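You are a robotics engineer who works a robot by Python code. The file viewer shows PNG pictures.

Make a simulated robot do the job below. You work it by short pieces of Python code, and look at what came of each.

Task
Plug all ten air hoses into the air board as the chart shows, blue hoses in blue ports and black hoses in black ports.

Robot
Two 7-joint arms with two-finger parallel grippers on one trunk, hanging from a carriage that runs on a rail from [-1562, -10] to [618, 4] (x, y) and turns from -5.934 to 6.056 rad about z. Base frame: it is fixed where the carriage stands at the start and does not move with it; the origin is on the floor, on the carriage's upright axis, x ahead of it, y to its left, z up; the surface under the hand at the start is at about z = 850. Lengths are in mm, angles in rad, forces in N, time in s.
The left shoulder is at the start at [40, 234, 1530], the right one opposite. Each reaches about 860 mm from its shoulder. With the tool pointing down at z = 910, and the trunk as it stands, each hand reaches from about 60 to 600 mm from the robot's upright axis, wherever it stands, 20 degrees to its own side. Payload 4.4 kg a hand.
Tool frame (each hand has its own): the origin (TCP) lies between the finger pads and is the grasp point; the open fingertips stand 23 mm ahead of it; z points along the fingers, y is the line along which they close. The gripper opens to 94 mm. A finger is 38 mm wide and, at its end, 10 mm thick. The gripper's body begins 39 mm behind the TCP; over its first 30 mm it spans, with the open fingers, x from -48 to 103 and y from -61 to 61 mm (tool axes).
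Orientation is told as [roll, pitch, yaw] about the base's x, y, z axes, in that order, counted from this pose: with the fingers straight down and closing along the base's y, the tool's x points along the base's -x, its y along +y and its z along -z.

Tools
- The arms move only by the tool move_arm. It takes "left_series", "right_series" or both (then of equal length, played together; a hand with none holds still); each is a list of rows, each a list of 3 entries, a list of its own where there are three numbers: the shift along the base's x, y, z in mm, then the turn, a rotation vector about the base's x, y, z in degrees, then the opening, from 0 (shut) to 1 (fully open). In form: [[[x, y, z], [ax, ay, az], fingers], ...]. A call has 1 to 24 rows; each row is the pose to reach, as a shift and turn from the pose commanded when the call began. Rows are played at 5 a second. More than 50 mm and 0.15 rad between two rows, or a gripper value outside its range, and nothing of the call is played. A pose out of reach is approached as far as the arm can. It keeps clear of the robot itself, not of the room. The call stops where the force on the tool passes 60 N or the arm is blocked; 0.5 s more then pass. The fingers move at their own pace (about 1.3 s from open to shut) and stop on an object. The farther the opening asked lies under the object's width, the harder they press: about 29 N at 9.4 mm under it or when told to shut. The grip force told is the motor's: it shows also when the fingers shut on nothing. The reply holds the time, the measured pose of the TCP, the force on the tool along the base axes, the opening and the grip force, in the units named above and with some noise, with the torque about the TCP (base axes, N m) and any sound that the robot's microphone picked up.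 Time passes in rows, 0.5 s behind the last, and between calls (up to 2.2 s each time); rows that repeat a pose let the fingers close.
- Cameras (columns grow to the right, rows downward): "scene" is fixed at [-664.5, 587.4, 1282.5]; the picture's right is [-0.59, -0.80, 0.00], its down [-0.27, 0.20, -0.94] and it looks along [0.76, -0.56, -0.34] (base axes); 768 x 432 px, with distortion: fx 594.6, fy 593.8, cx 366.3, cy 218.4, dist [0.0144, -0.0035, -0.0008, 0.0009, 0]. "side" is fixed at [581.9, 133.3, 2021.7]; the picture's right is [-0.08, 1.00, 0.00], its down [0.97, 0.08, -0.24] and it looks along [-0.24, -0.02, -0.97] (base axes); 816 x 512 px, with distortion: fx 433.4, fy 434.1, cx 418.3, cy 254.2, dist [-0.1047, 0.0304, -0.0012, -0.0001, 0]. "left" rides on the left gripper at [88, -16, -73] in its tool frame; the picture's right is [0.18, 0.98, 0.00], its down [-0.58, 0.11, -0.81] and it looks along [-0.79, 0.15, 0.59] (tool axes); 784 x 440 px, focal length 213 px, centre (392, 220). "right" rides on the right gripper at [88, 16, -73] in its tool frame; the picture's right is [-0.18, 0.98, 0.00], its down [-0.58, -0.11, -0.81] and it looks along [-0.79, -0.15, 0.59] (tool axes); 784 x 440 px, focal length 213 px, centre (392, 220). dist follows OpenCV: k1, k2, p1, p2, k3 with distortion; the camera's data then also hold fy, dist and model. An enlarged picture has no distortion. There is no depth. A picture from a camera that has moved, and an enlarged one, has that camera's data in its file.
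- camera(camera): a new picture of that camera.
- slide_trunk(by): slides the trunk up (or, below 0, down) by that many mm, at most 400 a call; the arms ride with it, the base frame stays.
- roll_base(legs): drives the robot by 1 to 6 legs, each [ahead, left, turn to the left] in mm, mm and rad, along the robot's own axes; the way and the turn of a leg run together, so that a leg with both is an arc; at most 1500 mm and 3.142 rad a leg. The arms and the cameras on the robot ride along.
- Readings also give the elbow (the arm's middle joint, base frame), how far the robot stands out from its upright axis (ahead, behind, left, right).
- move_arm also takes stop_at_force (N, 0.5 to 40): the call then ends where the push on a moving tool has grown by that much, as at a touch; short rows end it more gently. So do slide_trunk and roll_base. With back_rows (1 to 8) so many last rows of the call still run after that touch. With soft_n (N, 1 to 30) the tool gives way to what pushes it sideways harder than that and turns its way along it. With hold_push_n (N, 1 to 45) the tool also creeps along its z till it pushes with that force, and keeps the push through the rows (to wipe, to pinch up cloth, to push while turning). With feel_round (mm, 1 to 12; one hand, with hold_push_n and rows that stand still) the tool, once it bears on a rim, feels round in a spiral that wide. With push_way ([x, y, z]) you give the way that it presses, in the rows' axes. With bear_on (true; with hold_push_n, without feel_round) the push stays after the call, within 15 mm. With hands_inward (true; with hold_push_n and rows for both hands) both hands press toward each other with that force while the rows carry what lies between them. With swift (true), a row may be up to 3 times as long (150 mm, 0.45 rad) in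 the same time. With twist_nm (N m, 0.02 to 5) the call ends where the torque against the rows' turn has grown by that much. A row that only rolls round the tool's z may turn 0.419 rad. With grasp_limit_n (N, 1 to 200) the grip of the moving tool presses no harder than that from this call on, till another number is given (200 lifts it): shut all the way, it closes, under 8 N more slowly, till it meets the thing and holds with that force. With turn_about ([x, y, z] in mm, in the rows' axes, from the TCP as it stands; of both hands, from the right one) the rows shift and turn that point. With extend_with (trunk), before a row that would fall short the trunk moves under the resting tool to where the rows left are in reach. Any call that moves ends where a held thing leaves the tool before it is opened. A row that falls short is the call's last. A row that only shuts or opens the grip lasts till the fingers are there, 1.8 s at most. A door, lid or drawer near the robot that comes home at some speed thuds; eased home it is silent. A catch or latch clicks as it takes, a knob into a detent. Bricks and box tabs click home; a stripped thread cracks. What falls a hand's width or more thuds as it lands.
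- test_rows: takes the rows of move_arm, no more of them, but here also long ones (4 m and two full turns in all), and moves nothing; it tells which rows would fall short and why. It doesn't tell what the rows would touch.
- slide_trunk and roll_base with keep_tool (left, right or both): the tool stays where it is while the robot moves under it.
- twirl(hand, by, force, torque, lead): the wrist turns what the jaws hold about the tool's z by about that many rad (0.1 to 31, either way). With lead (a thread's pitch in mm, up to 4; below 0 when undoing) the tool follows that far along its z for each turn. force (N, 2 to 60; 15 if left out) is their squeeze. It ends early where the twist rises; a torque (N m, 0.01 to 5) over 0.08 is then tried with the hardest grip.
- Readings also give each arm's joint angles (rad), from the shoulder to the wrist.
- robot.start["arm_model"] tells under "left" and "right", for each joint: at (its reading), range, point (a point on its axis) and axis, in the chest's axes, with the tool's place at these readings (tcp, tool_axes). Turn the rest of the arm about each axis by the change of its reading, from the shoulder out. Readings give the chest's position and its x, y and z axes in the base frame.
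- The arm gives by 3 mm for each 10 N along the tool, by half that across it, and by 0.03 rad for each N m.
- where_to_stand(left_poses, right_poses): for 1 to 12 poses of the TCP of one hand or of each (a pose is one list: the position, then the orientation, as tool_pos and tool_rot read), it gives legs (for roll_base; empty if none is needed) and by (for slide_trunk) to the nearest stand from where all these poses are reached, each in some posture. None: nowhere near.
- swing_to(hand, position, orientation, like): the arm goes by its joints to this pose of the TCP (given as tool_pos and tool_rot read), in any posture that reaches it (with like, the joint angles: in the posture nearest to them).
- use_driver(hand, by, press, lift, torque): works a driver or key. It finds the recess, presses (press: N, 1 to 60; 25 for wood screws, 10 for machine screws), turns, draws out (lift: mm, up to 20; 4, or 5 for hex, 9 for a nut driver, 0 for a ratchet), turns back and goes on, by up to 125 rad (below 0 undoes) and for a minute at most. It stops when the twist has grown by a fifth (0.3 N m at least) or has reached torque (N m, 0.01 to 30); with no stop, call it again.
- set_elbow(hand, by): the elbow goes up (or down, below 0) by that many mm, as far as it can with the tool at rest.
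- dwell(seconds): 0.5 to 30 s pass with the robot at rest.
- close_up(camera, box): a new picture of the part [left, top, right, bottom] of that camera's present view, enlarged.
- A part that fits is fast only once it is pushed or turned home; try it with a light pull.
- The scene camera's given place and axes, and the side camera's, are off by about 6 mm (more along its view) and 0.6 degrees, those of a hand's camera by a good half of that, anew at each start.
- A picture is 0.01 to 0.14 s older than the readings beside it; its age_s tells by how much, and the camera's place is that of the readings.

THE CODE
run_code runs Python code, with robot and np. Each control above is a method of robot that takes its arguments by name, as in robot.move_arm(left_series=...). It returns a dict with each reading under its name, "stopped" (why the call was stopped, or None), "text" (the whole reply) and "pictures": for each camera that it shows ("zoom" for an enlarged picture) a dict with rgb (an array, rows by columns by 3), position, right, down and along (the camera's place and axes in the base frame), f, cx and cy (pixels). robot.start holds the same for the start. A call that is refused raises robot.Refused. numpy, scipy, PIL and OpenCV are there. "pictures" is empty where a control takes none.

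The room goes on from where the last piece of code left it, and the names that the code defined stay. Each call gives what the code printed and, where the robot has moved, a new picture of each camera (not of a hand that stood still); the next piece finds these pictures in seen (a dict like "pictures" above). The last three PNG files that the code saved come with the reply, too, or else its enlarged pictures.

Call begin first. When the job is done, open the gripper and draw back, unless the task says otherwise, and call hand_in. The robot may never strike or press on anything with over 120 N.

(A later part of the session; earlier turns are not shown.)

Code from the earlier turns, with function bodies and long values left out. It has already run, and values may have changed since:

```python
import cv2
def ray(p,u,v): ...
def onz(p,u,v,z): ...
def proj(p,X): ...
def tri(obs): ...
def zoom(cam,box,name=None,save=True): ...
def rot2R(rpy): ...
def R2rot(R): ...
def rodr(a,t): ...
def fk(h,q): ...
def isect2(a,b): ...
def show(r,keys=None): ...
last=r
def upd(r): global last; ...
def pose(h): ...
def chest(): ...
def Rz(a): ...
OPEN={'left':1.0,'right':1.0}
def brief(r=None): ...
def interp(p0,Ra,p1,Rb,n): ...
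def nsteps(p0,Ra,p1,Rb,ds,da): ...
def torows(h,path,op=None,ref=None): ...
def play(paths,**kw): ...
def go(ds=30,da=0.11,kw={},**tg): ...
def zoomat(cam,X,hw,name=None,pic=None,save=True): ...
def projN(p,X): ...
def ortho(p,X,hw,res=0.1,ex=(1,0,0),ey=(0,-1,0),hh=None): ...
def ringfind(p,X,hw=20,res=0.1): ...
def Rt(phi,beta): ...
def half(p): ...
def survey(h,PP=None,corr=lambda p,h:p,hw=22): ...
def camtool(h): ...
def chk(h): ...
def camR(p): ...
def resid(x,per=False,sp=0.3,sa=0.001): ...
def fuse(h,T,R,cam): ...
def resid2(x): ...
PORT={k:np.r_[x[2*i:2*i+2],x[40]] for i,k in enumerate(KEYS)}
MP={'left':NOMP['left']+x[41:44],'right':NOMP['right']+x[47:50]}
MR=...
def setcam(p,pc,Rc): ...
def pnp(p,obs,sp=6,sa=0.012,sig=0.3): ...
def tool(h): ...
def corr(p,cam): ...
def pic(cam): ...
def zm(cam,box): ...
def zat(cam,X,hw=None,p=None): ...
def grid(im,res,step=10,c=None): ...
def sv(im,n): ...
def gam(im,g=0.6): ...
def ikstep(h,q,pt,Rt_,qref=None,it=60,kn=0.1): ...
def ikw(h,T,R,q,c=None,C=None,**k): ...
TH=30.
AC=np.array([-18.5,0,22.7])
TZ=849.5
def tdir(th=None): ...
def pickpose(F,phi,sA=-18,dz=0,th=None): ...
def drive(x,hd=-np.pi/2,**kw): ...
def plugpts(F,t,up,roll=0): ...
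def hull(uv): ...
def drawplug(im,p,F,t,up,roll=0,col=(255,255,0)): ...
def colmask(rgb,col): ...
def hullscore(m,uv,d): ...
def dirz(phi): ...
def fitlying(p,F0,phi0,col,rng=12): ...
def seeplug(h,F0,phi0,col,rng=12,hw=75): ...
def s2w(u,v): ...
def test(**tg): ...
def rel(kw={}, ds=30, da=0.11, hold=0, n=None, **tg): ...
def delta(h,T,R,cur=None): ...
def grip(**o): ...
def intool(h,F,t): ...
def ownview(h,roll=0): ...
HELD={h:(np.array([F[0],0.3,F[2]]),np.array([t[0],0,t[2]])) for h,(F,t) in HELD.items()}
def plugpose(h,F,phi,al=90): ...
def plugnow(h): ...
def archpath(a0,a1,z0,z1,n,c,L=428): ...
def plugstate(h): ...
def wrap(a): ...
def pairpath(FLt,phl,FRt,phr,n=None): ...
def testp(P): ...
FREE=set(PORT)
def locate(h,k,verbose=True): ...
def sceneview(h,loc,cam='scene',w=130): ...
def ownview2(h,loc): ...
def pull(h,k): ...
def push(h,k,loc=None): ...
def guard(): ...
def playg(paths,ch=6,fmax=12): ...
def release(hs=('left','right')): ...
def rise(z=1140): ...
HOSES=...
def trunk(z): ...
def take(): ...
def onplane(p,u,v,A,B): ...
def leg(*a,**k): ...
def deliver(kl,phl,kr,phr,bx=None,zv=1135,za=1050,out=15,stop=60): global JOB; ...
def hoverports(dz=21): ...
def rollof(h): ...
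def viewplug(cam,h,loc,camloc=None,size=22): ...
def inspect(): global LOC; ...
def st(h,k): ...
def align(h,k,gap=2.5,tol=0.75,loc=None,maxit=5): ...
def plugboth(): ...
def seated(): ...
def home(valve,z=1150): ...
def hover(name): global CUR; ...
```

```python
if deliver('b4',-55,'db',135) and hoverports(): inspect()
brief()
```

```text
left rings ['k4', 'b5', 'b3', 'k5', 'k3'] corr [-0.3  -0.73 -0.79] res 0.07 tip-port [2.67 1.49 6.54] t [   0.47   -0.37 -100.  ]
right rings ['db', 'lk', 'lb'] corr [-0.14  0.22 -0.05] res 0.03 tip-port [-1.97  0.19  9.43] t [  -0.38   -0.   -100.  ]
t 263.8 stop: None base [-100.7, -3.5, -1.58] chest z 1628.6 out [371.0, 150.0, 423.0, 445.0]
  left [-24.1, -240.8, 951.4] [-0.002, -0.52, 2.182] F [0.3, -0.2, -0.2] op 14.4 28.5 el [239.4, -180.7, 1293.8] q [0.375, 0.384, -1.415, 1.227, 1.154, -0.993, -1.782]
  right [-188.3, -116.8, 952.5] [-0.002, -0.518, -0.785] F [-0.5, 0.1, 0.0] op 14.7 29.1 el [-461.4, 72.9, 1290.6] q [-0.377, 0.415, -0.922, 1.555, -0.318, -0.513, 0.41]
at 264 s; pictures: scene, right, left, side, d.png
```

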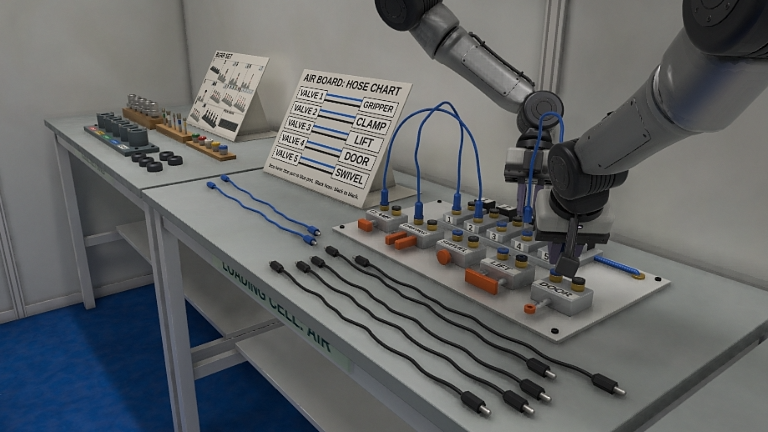

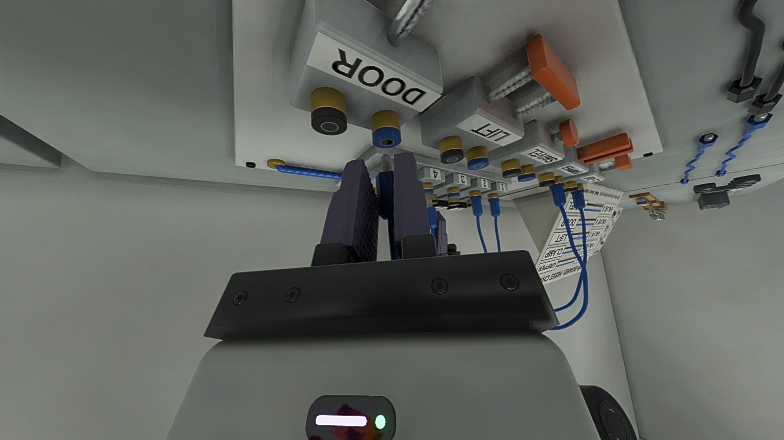

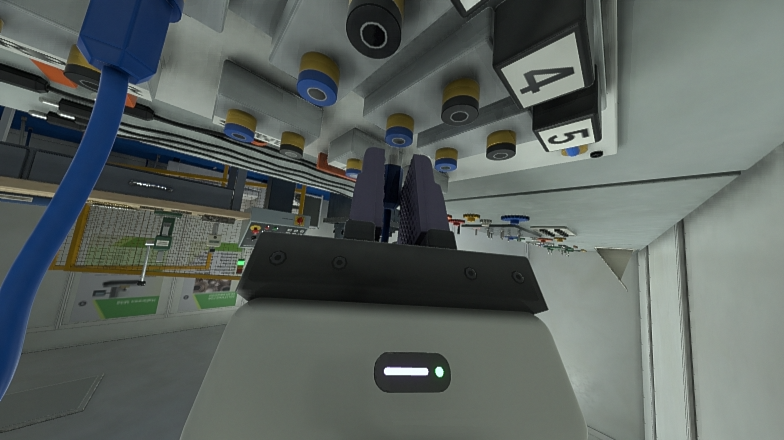

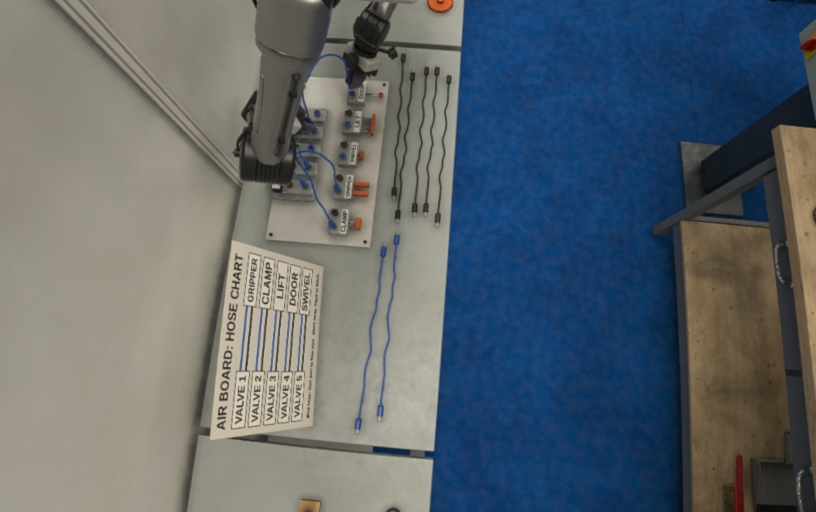

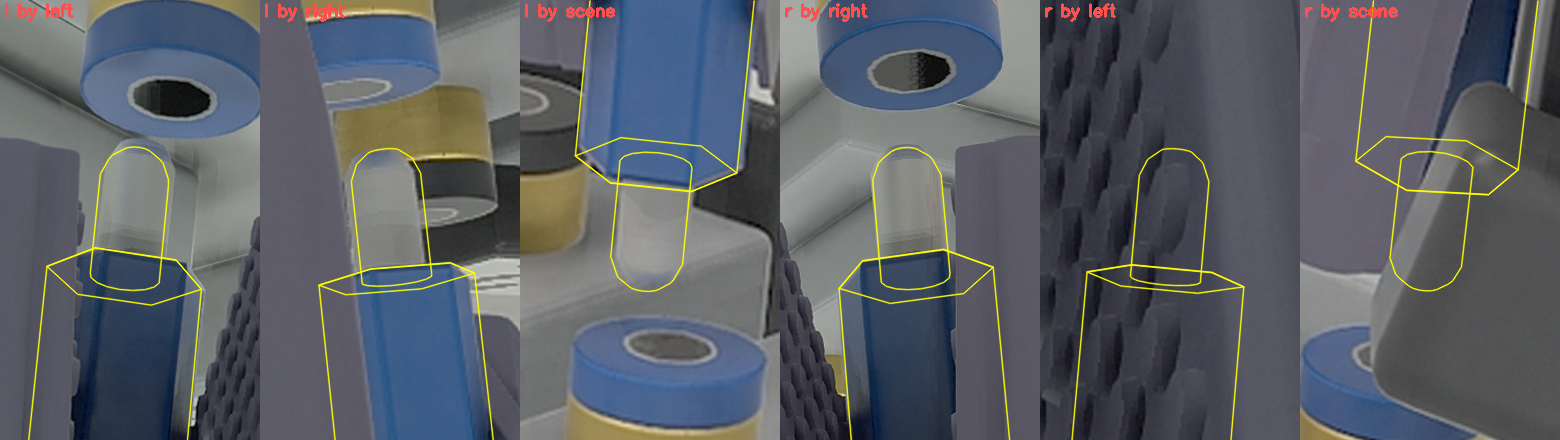

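```python
if plugboth():
    release();rise(1150);seated()
brief()
```

```text
left aligned 1 [0.62 0.26 2.03]
   left b4 F-port [-0.51  0.38  4.84] force [-1.0, -0.9, -0.8] op 14.4 | stopped in row 15  []
   left b4 F-port [-0.77  0.13 -0.43] force [0.1, -0.4, 0.8] op 14.4 | stopped in row 18  ['heard: snap']
   left b4 F-port [-0.61  0.24 -0.12] force [1.4, 0.3, -0.5] op 14.4 | stopped in row 6 ( []
   right aligned 1 [-0.45  0.33  3.39]
   right db F-port [0.31 1.15 5.95] force [1.1, 0.4, -0.1] op 14.7 | stopped in row 14  []
   right db F-port [ 0.57 -0.68 -0.15] force [1.1, -0.4, 0.7] op 14.7 | stopped in row 20  ['heard: snap']
   right db F-port [ 1.43 -0.74 -0.01] force [0.7, -2.1, -0.5] op 14.7 | stopped in row 2 ( []
t 290.8 stop: None base [-100.7, -3.5, -1.58] chest z 1628.9 out [396.0, 184.0, 513.0, 524.0]
  left [-13.0, -268.5, 1177.7] [0.005, -0.528, 2.174] F [-0.3, -0.8, -0.2] op 21.2 0.0 el [337.3, -214.2, 1363.7] q [0.552, 0.66, -1.312, 1.984, 1.21, -1.36, -1.354]
  right [-204.7, -100.5, 1178.5] [0.005, -0.52, -0.784] F [-0.7, -0.5, -0.2] op 21.7 0.2 el [-547.1, 113.4, 1353.6] q [-0.565, 0.656, -0.911, 2.389, -0.255, -1.059, 0.309]
  >> ["left joints allow a turn about the tool's z of: [1.745, -4.712]", "right joints allow a turn about the tool's z of: [2.618, -4.538]"]
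at 291 s; pictures: scene, right, left, side, e.png
```

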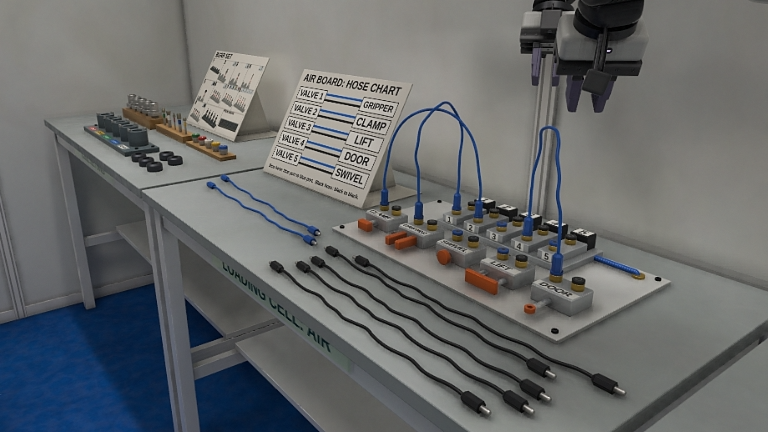

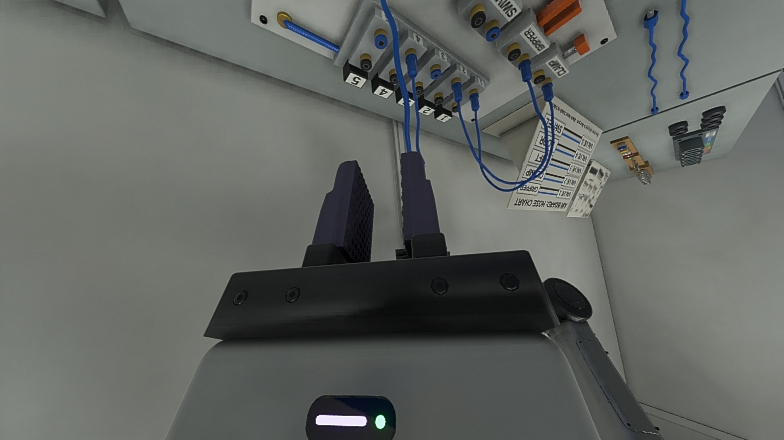

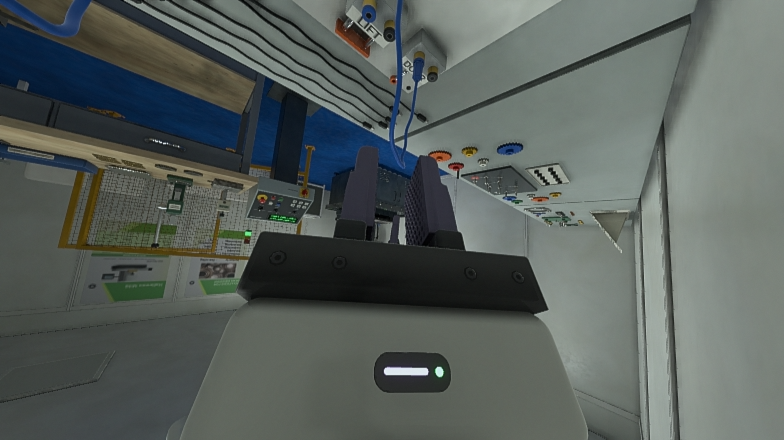

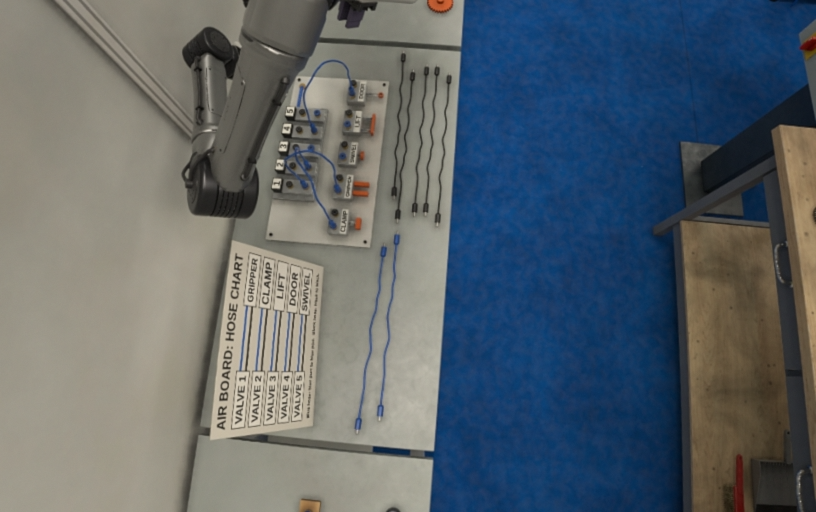

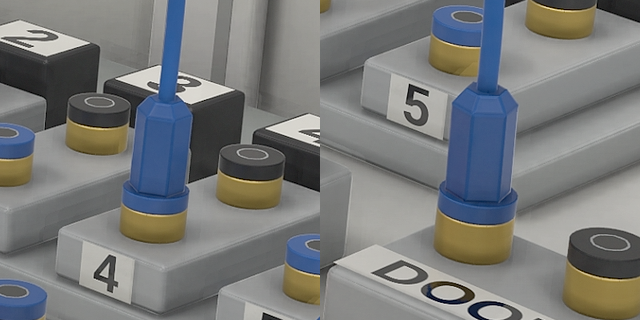

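```python
if home('left') and hover('B2') and take() and deliver('sb',55,'b5',228) and hoverports(): inspect()
brief()
```

```text
left plug [730.65  48.96 856.3 ] 0.3 score 0.72
right plug [243.47  45.26 856.3 ] 180.3 score 0.72
q [-0.476, 0.201, -0.955, 1.227, -0.698, -1.831, -0.269] [-0.335, 0.262, -1.218, 1.23, -0.447, -1.925, -0.143]
left plug [729.69  48.25 856.3 ] 0.6 score 0.63
left touch True A [712.62  49.08 850.36]
right plug [243.48  45.03 856.3 ] 180.1 score 0.65
right touch True A [260.05  45.3  850.34]
left plug [730.94  48.86 856.3 ] 0.2 score 0.61
left in tool [-4.28  0.42 35.43] [0.5  0.   0.87]
right plug [243.08  45.44 856.3 ] 180.1 score 0.53
right in tool [-4.88  0.12 34.43] [0.5  0.   0.87]
grip 14.7 14.3
left rings ['sb', 'sk', 'gk', 'lb'] corr [-0.13  0.19 -0.09] res 0.05 tip-port [-1.31  0.2   6.78] t [   0.33    0.31 -100.  ]
right rings ['b5', 'k5', 'k4', 'lk', 'lb', 'b3', 'k3'] corr [-0.08 -0.49 -0.05] res 0.05 tip-port [-1.44 -0.41  6.43] t [   0.26   -0.37 -100.  ]
t 337.8 stop: None base [-29.7, -1.3, -1.576] chest z 1627.6 out [366.0, 228.0, 363.0, 424.0]
  left [48.2, -112.4, 949.7] [0.002, -0.517, -2.183] F [0.0, 0.3, -0.5] op 14.7 28.9 el [257.3, 137.6, 1304.4] q [-0.586, 0.187, -0.56, 1.538, -0.3, -0.438, 0.162]
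  right [-112.2, -241.6, 949.3] [-0.008, -0.517, 0.835] F [-0.5, 0.8, -0.4] op 14.3 29.0 el [-385.7, -195.0, 1306.0] q [0.461, 0.403, -1.588, 1.237, 1.26, -0.836, -1.651]
at 338 s; pictures: scene, right, left, side, c.png, d.png
```

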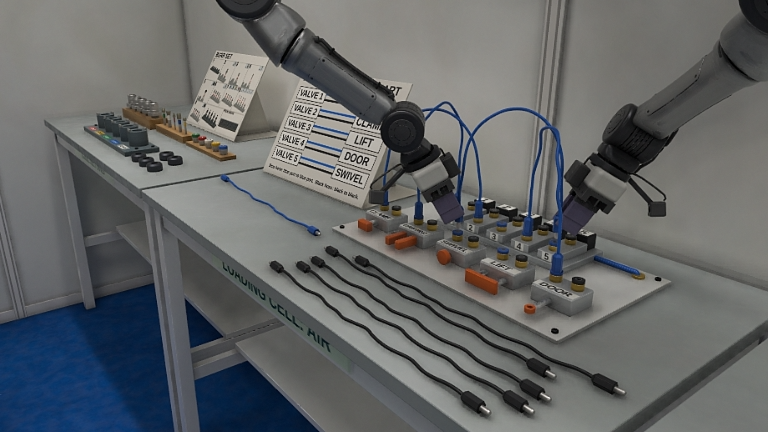

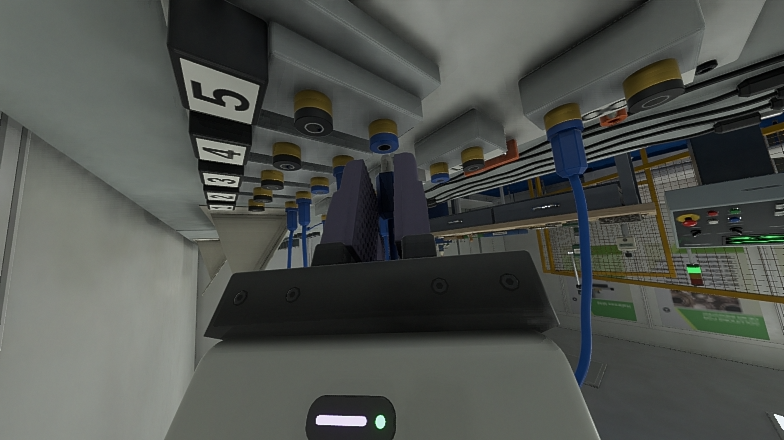

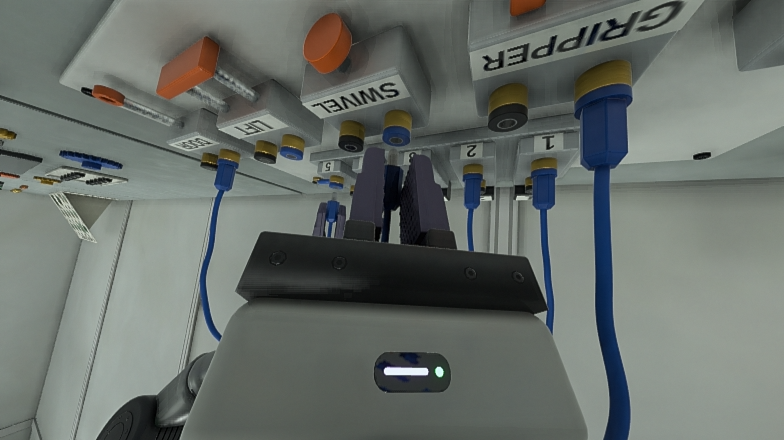

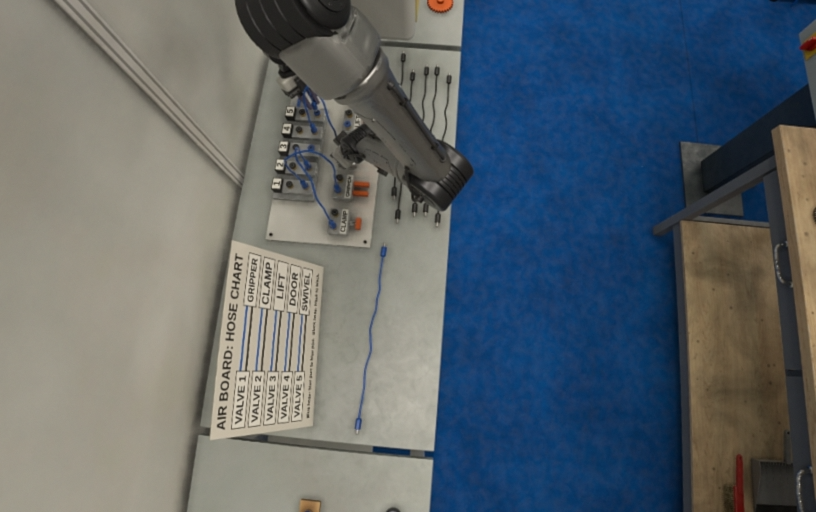

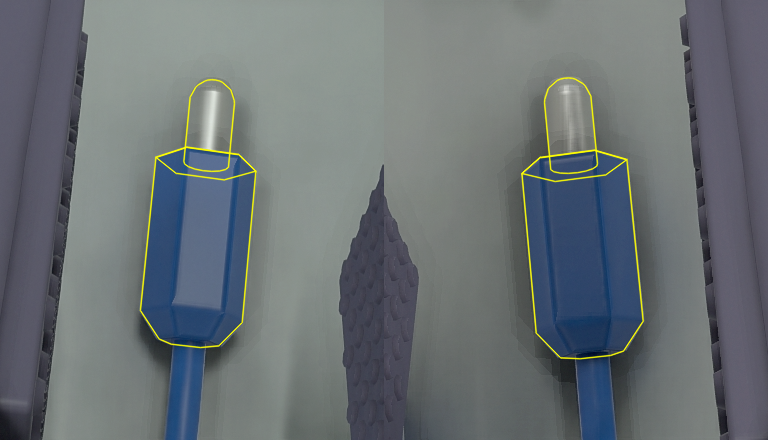

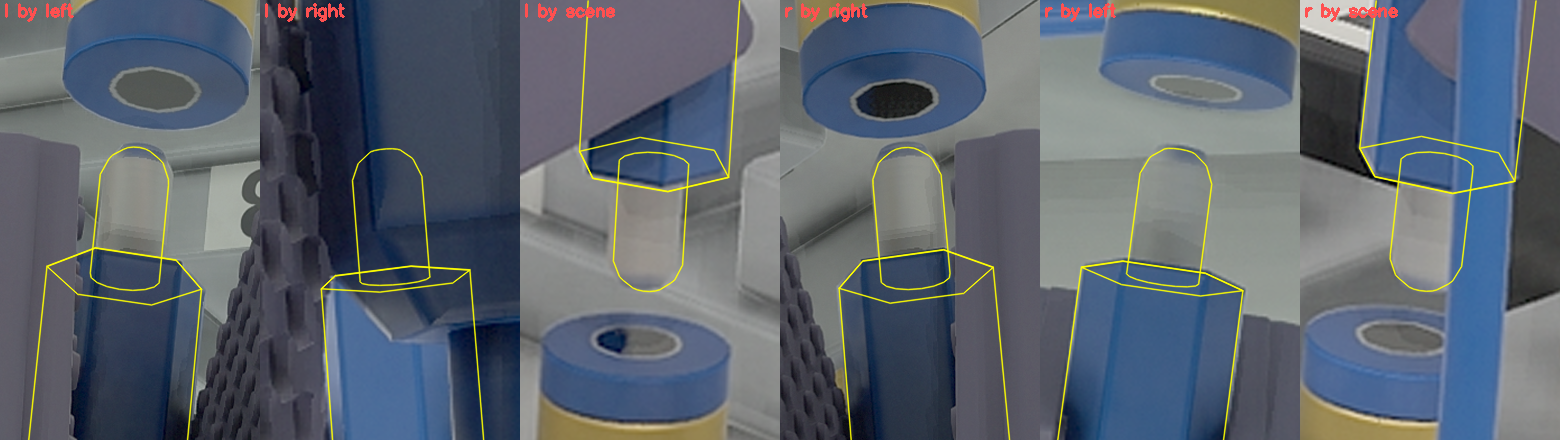

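```python
if plugboth():
    release();rise(1150);seated()
brief()
```

```text
left aligned 4 [ 0.41 -0.17  2.58]
   left sb F-port [-0.52  0.28  4.49] force [-0.1, -0.1, -0.3] op 14.7 | stopped in row 15  []
   left sb F-port [-0.26 -0.21 -0.27] force [-0.3, -0.1, -0.3] op 14.7 | stopped in row 20  ['heard: snap']
   left sb F-port [ 0.05 -0.55 -0.02] force [-1.2, 1.0, -0.3] op 14.7 | stopped in row 7 ( []
   right aligned 2 [-0.41  0.43  2.56]
   right b5 F-port [-0.92  0.09  5.2 ] force [-0.9, 2.0, 0.0] op 14.3 | stopped in row 14  []
   right b5 F-port [-0.26 -0.05 -0.24] force [1.1, 0.5, 0.6] op 14.3 | stopped in row 17  ['heard: snap']
   right b5 F-port [-0.58 -0.18 -0.19] force [0.1, 0.0, -0.3] op 14.3 | stopped in row 5 ( []
t 367.3 stop: None base [-29.7, -1.3, -1.576] chest z 1627.9 out [385.0, 304.0, 418.0, 522.0]
  left [62.5, -95.2, 1178.6] [-0.007, -0.523, -2.179] F [0.8, 0.4, -0.3] op 21.5 0.1 el [312.9, 219.4, 1383.1] q [-0.894, 0.339, -0.585, 2.375, -0.286, -0.942, 0.058]
  right [-129.7, -263.4, 1178.2] [0.004, -0.52, 0.832] F [-0.6, -0.2, -0.7] op 21.6 0.0 el [-490.9, -228.1, 1395.3] q [0.689, 0.71, -1.51, 2.014, 1.232, -1.178, -1.196]
  >> ["left joints allow a turn about the tool's z of: [4.887, -1.571]", "right joints allow a turn about the tool's z of: [4.712, -1.92]"]
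at 367 s; pictures: scene, right, left, side, e.png
```

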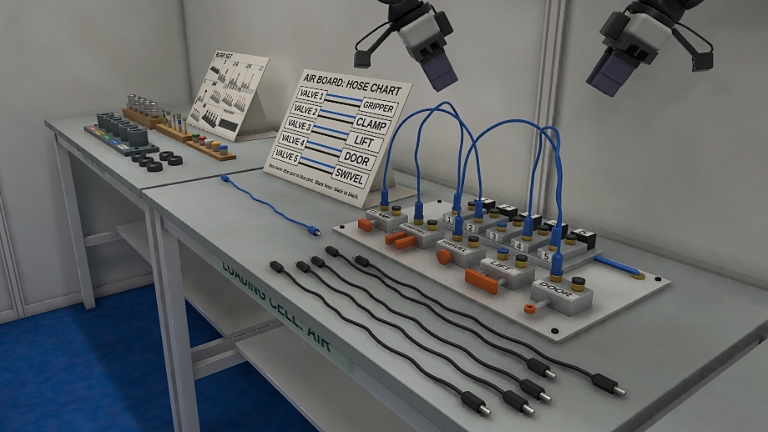

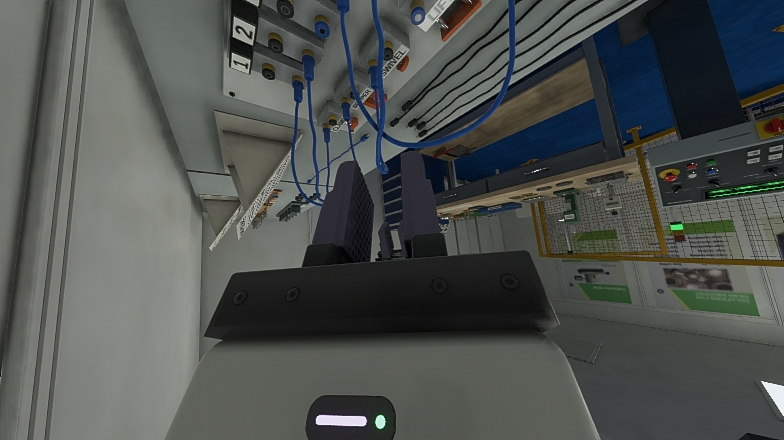

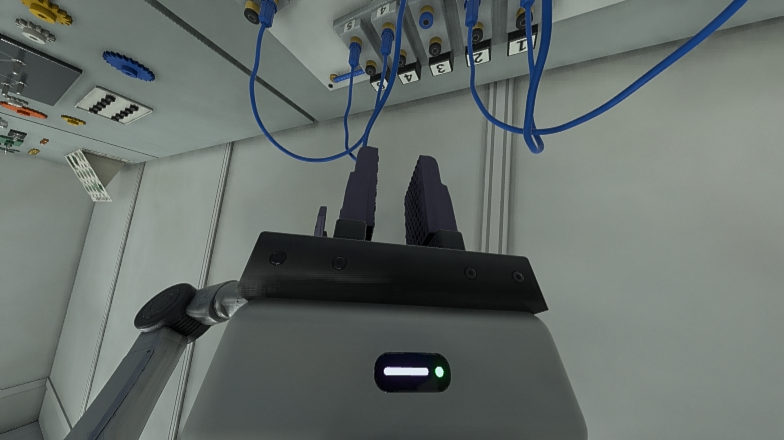

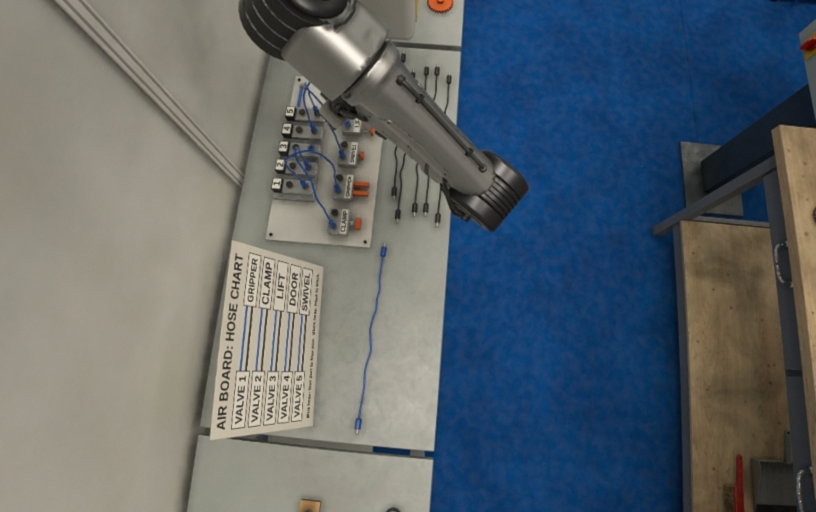

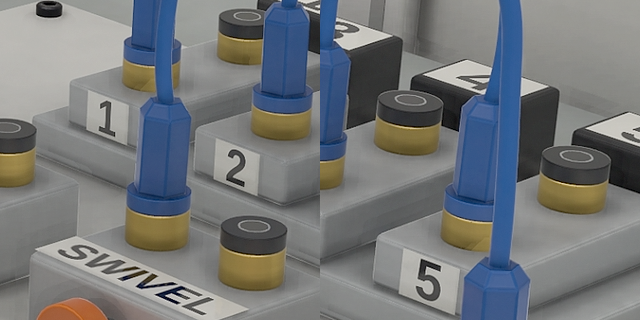

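```python
def hover(name):
    global CUR
    a,b=[np.array(v,float) for v in HOSES[name]];col='b' if name[0]=='B' else 'k'
    drive(min((a[0]+b[0])/2,510));OPEN['left']=OPEN['right']=36/94
    tl=(np.r_[a-[50,0],1000],Rt(0,-25));tr=(np.r_[b+[50,0],1000],Rt(180,-25))
    go(left=tl,right=tr);trunk(1570+(155-max(a[1],b[1]))/155*25)
    for h in('left','right'):
        if last[h+'_elbow'][1]<a[1]-25:
            e0=last[h+'_elbow'];upd(robot.set_elbow(hand=h,by=25));print('elbow',h,e0,last[h+'_elbow'])
    tl,tr=pickpose(a,0,dz=32),pickpose(b,180,dz=32);tx=test(left=tl,right=tr)
    if not tx.startswith('every'): print(tx);return False
    go(left=tl,right=tr);upd(robot.dwell(seconds=0.5))
    FL,phL,s1,i1=seeplug('left',a,0,col,8);FR,phR,s2,i2=seeplug('right',b,180,col,8)
    CUR=dict(left=(FL,phL),right=(FR,phR),col=col);sv(np.hstack([i[:,200:584] for i in(i1,i2)]),'c')
    print('q',last['left_joint angles'],last['right_joint angles'])
    return min(s1,s2)>0.4
if home('right') and hover('B1') and take() and deliver('b3',-86,'lb',122) and hoverports(): inspect()
brief()
```

```text
left plug [768.24  -5.69 856.3 ] -2.1 score 0.73
right plug [281.61  12.9  856.3 ] 177.6 score 0.72
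q [-0.368, 0.19, -0.946, 1.154, -0.632, -1.798, -0.297] [-0.262, 0.202, -1.206, 1.108, -0.445, -1.868, -0.183]
left plug [768.98  -5.37 856.3 ] -2.2 score 0.71
left touch True A [751.13  -5.74 851.19]
right plug [281.28  13.02 856.3 ] 177.4 score 0.66
right touch True A [299.54  12.6  850.41]
left plug [769.05  -6.62 856.3 ] -2.3 score 0.61
left in tool [-4.56  0.34 35.38] [0.5  0.   0.87]
right plug [281.88  12.86 856.3 ] 177.7 score 0.54
right in tool [-4.52 -0.53 35.04] [ 0.5  -0.    0.87]
grip 14.6 14.7
left rings ['b3', 'k3', 'k2', 'k4', 'k1', 'k5'] corr [-0.13 -0.34  0.44] res 0.07 tip-port [ 1.02 -0.9   6.95] t [   0.28    0.24 -100.  ]
right rings ['lb', 'lk', 'sk', 'dk'] corr [-1.08  0.88  0.52] res 0.12 tip-port [-1.65  0.89  6.46] t [   0.34   -0.37 -100.  ]
t 414.6 stop: None base [-27.1, 0.1, -1.597] chest z 1628.6 out [393.0, 205.0, 356.0, 371.0]
  left [21.8, -248.5, 950.4] [-0.002, -0.526, 1.64] F [0.5, -0.5, 0.1] op 14.6 28.7 el [255.6, -216.9, 1296.9] q [0.469, 0.215, -1.531, 1.072, 1.127, -1.201, -2.145]
  right [-79.4, -112.2, 948.6] [-0.001, -0.527, -1.007] F [-0.3, 1.0, 0.6] op 14.7 29.4 el [-316.9, 124.6, 1293.9] q [-0.511, 0.211, -0.712, 1.499, -0.489, -0.49, 0.459]
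at 415 s; pictures: scene, right, left, side, c.png, d.png
```

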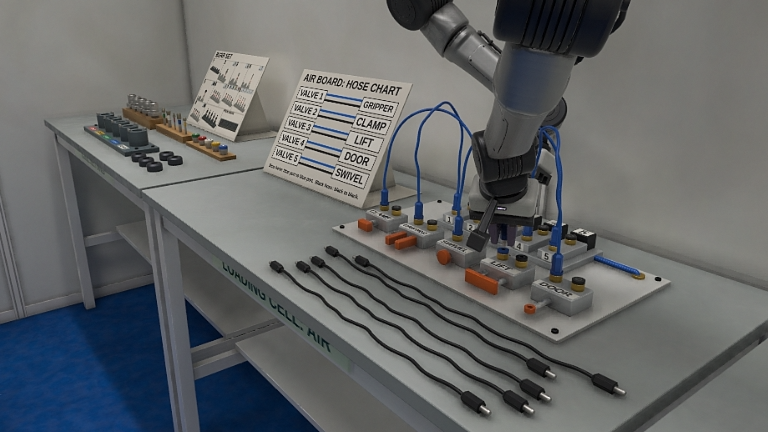

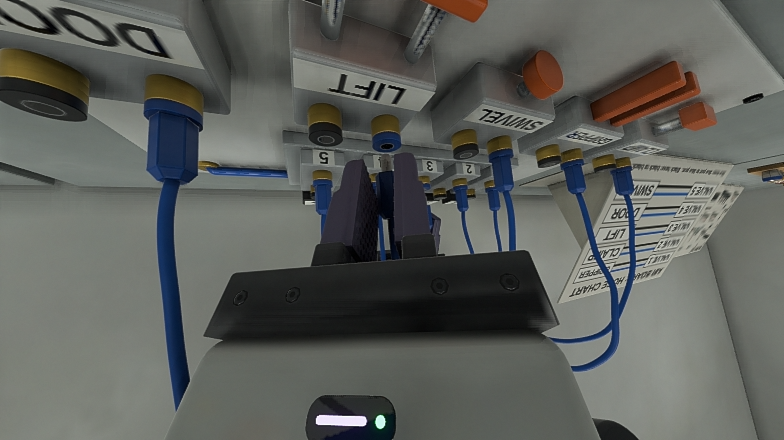

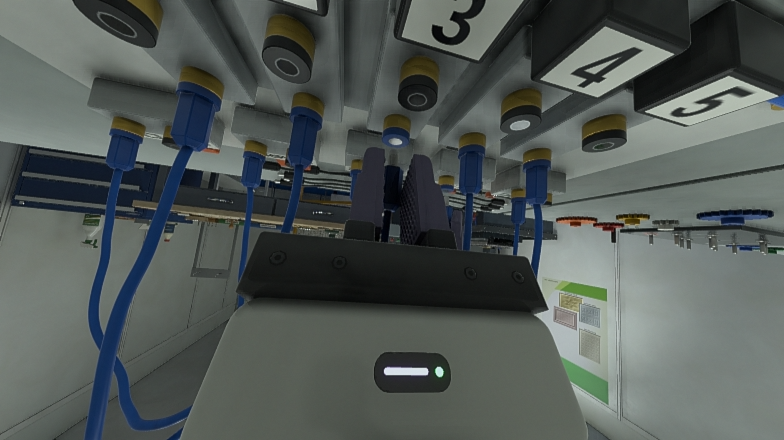

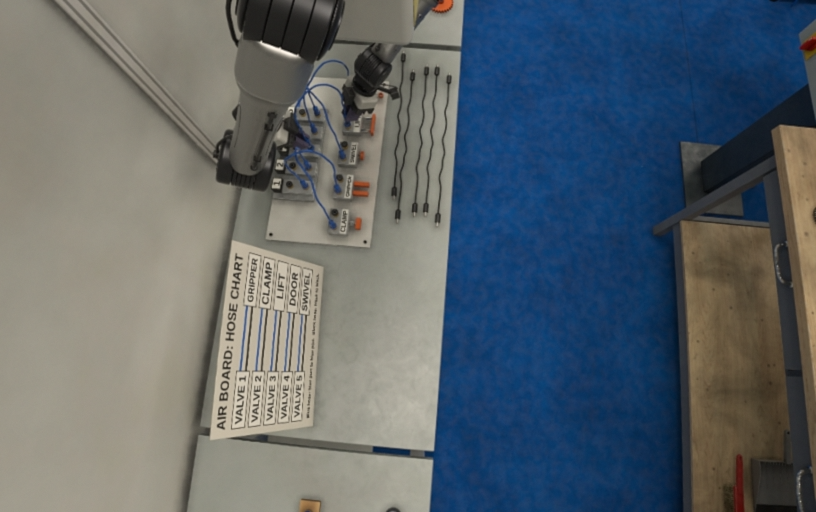

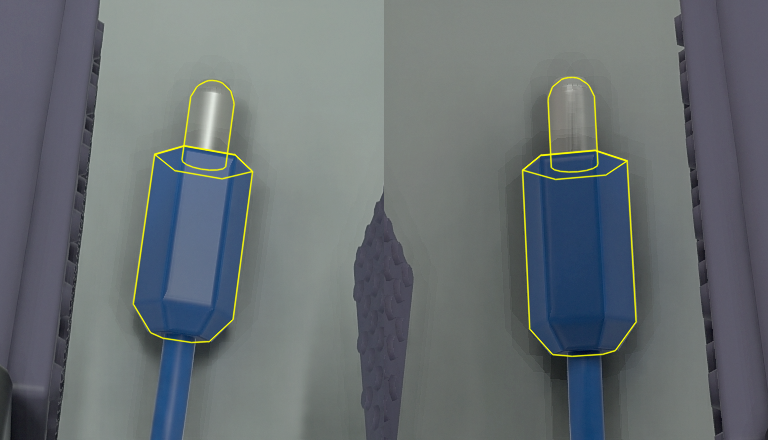

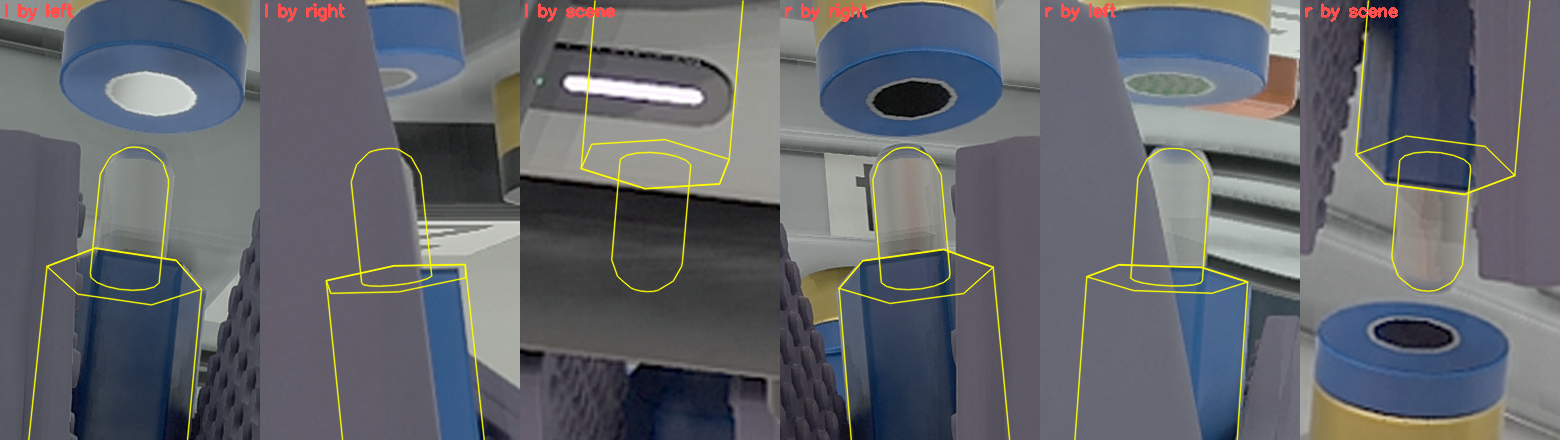

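```python
HELD['left'][0][1]=0.6
if plugboth():
    release();rise(1150);seated()
brief()
```

```text
left aligned 1 [-0.25 -0.2   3.  ]
   left b3 F-port [0.08 0.33 4.62] force [-0.5, 0.0, -2.7] op 14.6 | stopped in row 13  []
   left b3 F-port [-0.32  0.19 -1.07] force [-0.7, -1.4, 0.2] op 14.6 | stopped in row 19  ['heard: snap']
   left b3 F-port [-0.45  0.55  0.08] force [1.0, -0.2, 0.1] op 14.6 | stopped in row 3 ( []
   right aligned 1 [ 0.09 -0.44  2.85]
   right lb F-port [0.33 0.45 5.39] force [0.4, -0.2, -1.4] op 14.7 | stopped in row 14  []
   right lb F-port [ 1.71 -1.64 -0.09] force [1.8, -0.7, -0.3] op 14.7 | stopped in row 20  ['heard: snap']
   right lb F-port [ 1.16 -1.51  0.47] force [0.3, 0.7, -0.1] op 14.7 | stopped in row 6 ( []
t 440.6 stop: None base [-27.1, 0.1, -1.597] chest z 1628.7 out [412.0, 272.0, 438.0, 430.0]
  left [22.4, -273.6, 1179.1] [-0.004, -0.525, 1.652] F [0.5, -0.9, 0.3] op 22.0 0.0 el [341.5, -267.6, 1353.3] q [0.66, 0.457, -1.408, 1.852, 1.243, -1.604, -1.7]
  right [-92.3, -89.3, 1179.2] [-0.009, -0.519, -0.999] F [0.3, -0.4, -1.0] op 21.5 0.1 el [-371.3, 199.3, 1355.3] q [-0.771, 0.379, -0.78, 2.342, -0.442, -1.044, 0.26]
  >> ["left joints allow a turn about the tool's z of: [1.222, -4.887]", "right joints allow a turn about the tool's z of: [1.745, -4.887]"]
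at 441 s; pictures: scene, right, left, side, e.png
```

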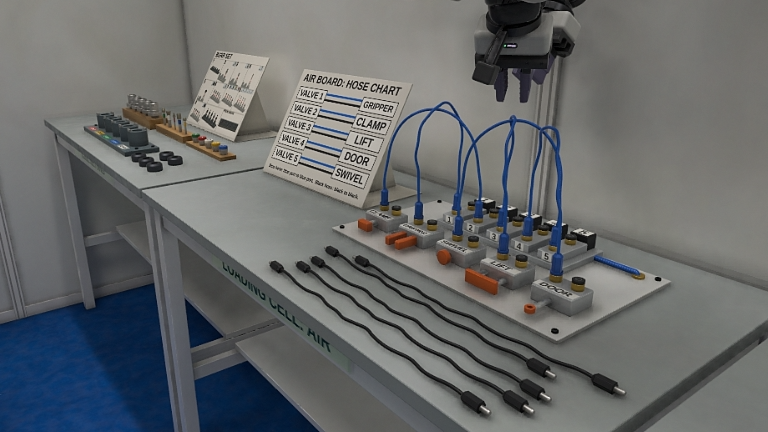

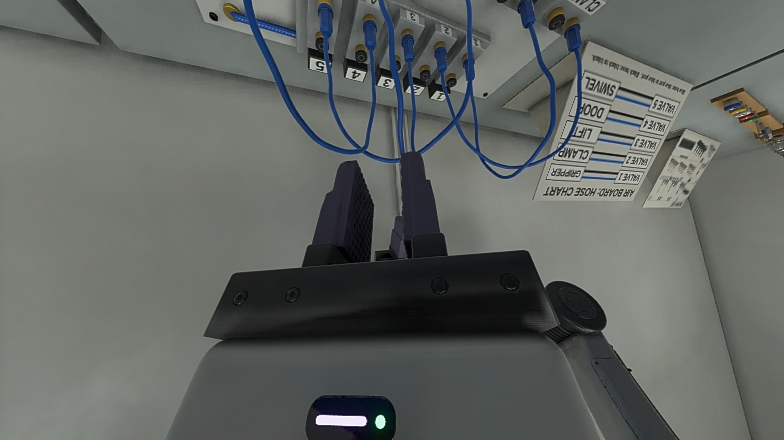

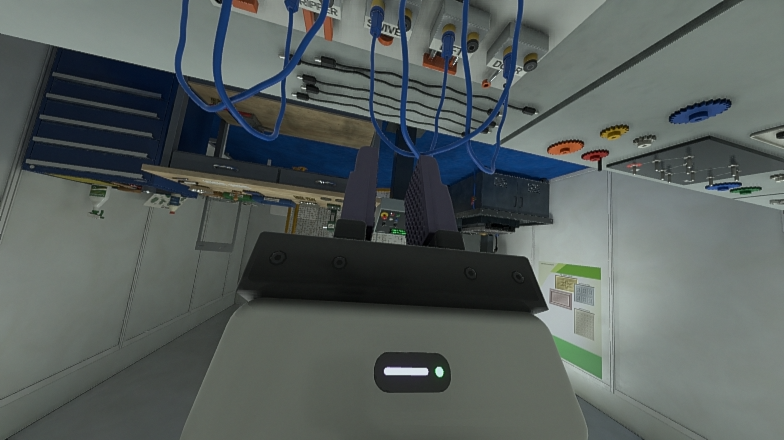

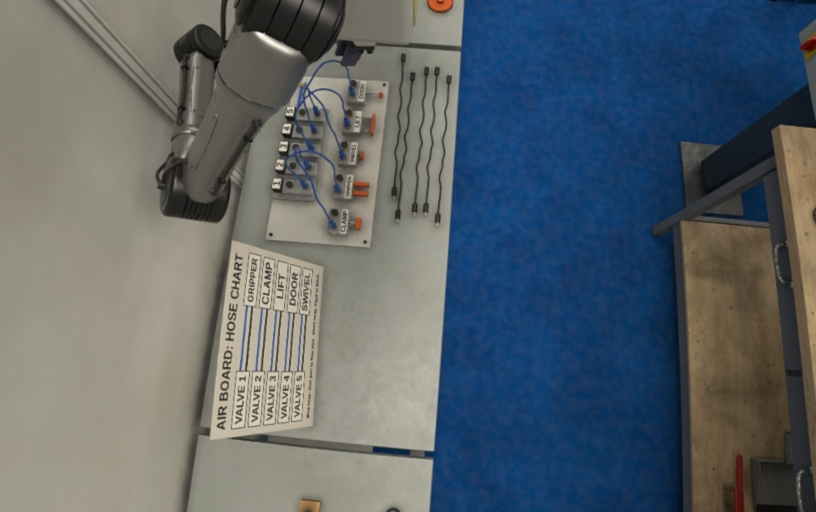

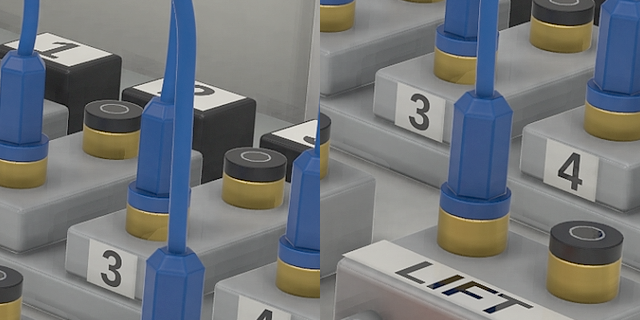

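```python
SA={'left':-20,'right':-18};PICKOP=23
def pickpose(F,phi,sA=None,dz=0,th=None):
    if sA is None: sA=SA['left' if abs(wrap(phi))<90 else 'right']
    R=Rt(phi,-(90-(th or TH)));t=dirz(phi);A=np.r_[F[:2],TZ+dz]+t*sA;return A-R@AC,R
def colmask(rgb,col):
    f=rgb.astype(np.float32)
    if col=='b': return np.clip((f[...,2]-f[...,0])/(f.sum(2)+30)*6-0.3,0,1)
    f=cv2.GaussianBlur(f,(0,0),0.8);g=f.mean(2);ref=np.percentile(g,85)
    return np.clip((0.62*ref-g)/(0.2*ref),0,1)*(1-np.clip((f[...,2]-f[...,1]-4)/5,0,1))
print(home('left') and hover('K5'));brief()
```

```text
left plug [197.7  155.03 856.3 ] -0.2 score 0.6
right plug [-288.97  155.49  856.3 ] 179.8 score 0.65
q [-0.672, 0.087, -0.803, 1.07, -0.915, -1.688, -0.133] [-0.585, 0.188, -1.025, 1.101, -0.733, -1.772, -0.08]
True
t 454.4 stop: None base [-45.1, 0.0, -1.589] chest z 1569.1 out [275.0, 258.0, 328.0, 363.0]
  left [167.5, 153.4, 909.4] [-0.001, 1.05, 3.142] F [0.3, 0.4, -0.1] op 35.5 0.2 el [208.8, 171.0, 1261.6] q [-0.672, 0.087, -0.803, 1.07, -0.915, -1.688, -0.133]
  right [-258.3, 152.4, 909.5] [-0.005, 1.044, -0.001] F [1.0, 0.0, -0.5] op 35.5 0.0 el [-316.2, 159.3, 1250.9] q [-0.585, 0.188, -1.025, 1.101, -0.733, -1.772, -0.08]
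at 454 s; pictures: scene, right, left, side, c.png
```

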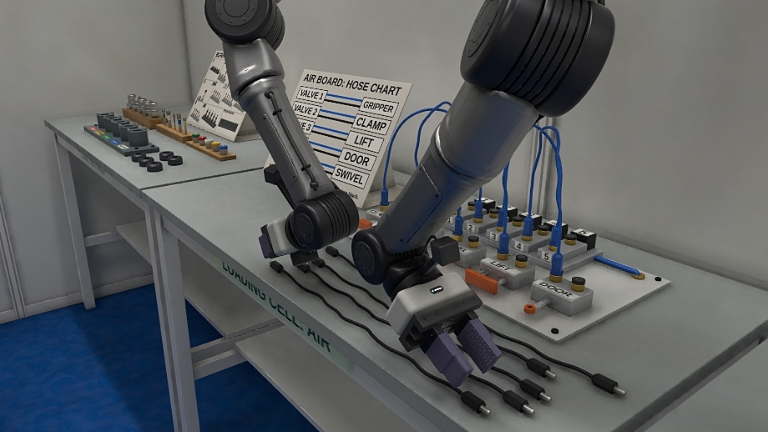

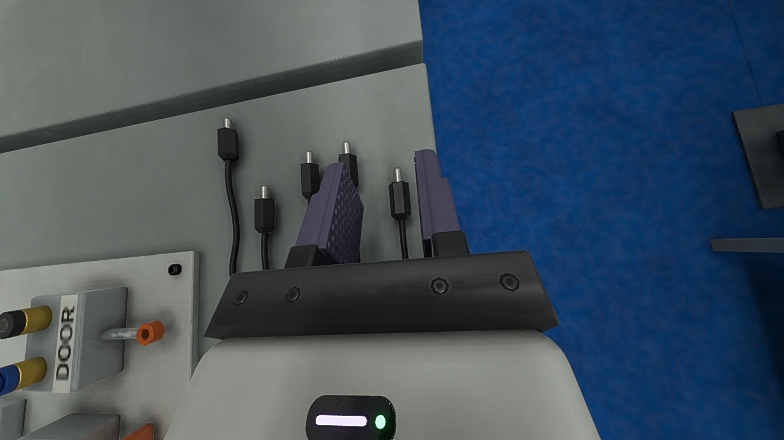

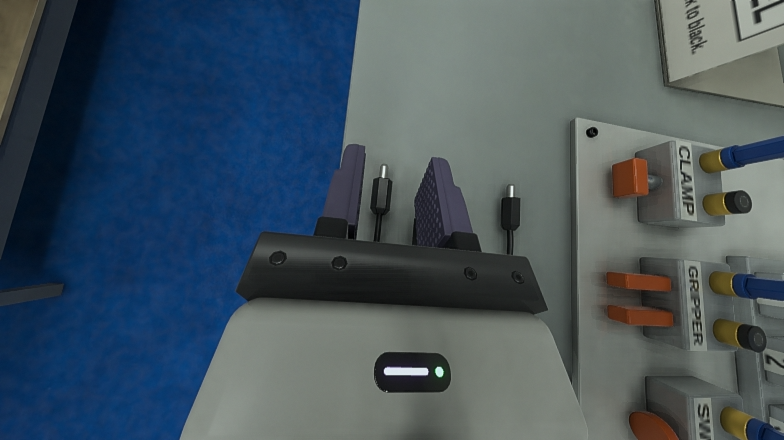

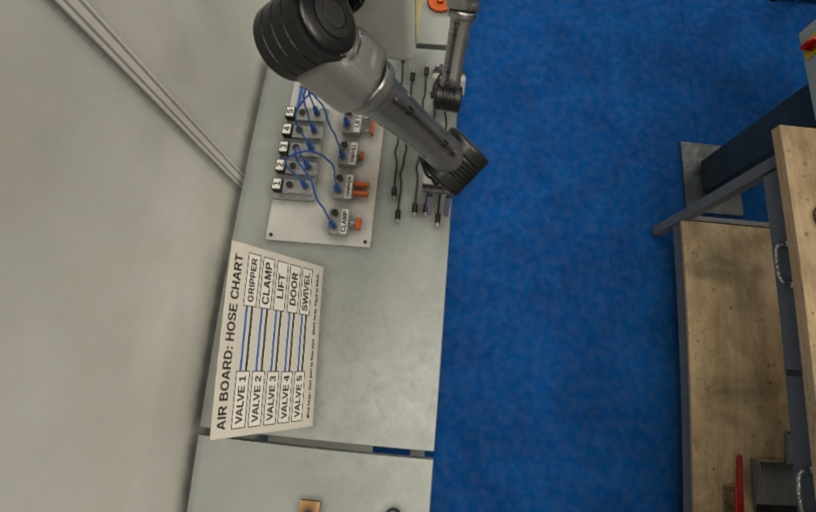

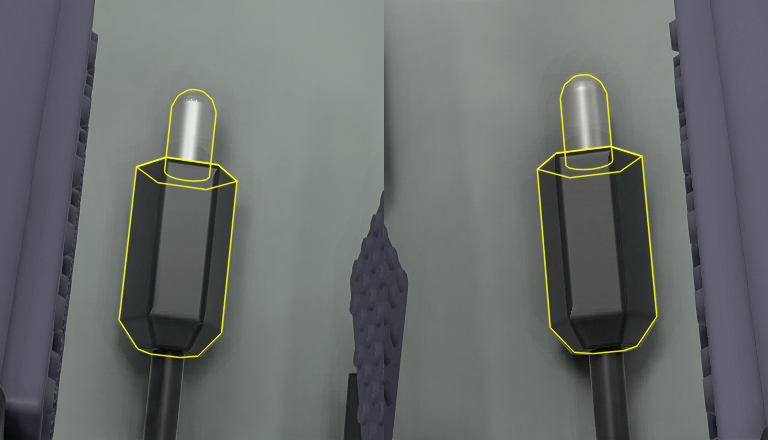

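```python
_seeplug=seeplug
LASTIM={}
def seeplug(h,*a,**k):
    r=_seeplug(h,*a,**k);LASTIM[h]=r[3];return r
def take2():
    ok=take();sv(np.hstack([LASTIM[h][:,230:554] for h in('left','right')]),'c');HELD['left'][0][1]=0.6;return ok
if take2() and deliver('k4',-47,'dk',137,zv=1145) and hoverports(): inspect()
brief()
```

```text
left plug [198.71 154.53 856.3 ] 0.1 score 0.5
left touch True A [177.94 155.36 850.61]
right plug [-288.46  154.95  856.3 ] 179.9 score 0.52
right plug [-288.45  155.    856.3 ] 180.0 score 0.51
right touch True A [-270.02  155.4   851.06]
left plug [197.9  154.59 856.3 ] -0.1 score 0.39
left in tool [-3.55  0.69 36.99] [0.5  0.   0.87]
right plug [-288.49  155.55  856.3 ] 183.0 score 0.36
right in tool [-3.8  -0.46 36.31] [ 0.5  -0.05  0.87]
grip 14.5 14.6
left rings ['k4', 'k5', 'k3', 'sk', 'gk'] corr [-0.33 -0.39 -0.06] res 0.04 tip-port [-0.58  2.21  8.37] t [   0.21    0.23 -100.  ]
right rings ['lk'] corr [-0.3  -0.18 -0.78] res 0.01 tip-port [-0.78  0.58  6.22] t [   0.04   -0.19 -100.  ]
t 485.5 stop: None base [-123.8, 0.3, -1.598] chest z 1629.3 out [400.0, 159.0, 436.0, 452.0]
  left [-23.9, -283.9, 953.8] [-0.002, -0.518, 2.321] F [-0.4, 0.3, -0.1] op 14.5 28.6 el [229.4, -186.6, 1300.6] q [0.365, 0.41, -1.297, 1.185, 1.196, -0.99, -1.778]
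  right [-225.7, -116.3, 951.7] [0.0, -0.524, -0.752] F [-0.5, 1.0, -0.4] op 14.6 28.5 el [-488.5, 89.6, 1296.6] q [-0.405, 0.429, -0.853, 1.559, -0.185, -0.461, 0.215]
at 486 s; pictures: scene, right, left, side, c.png, d.png
```

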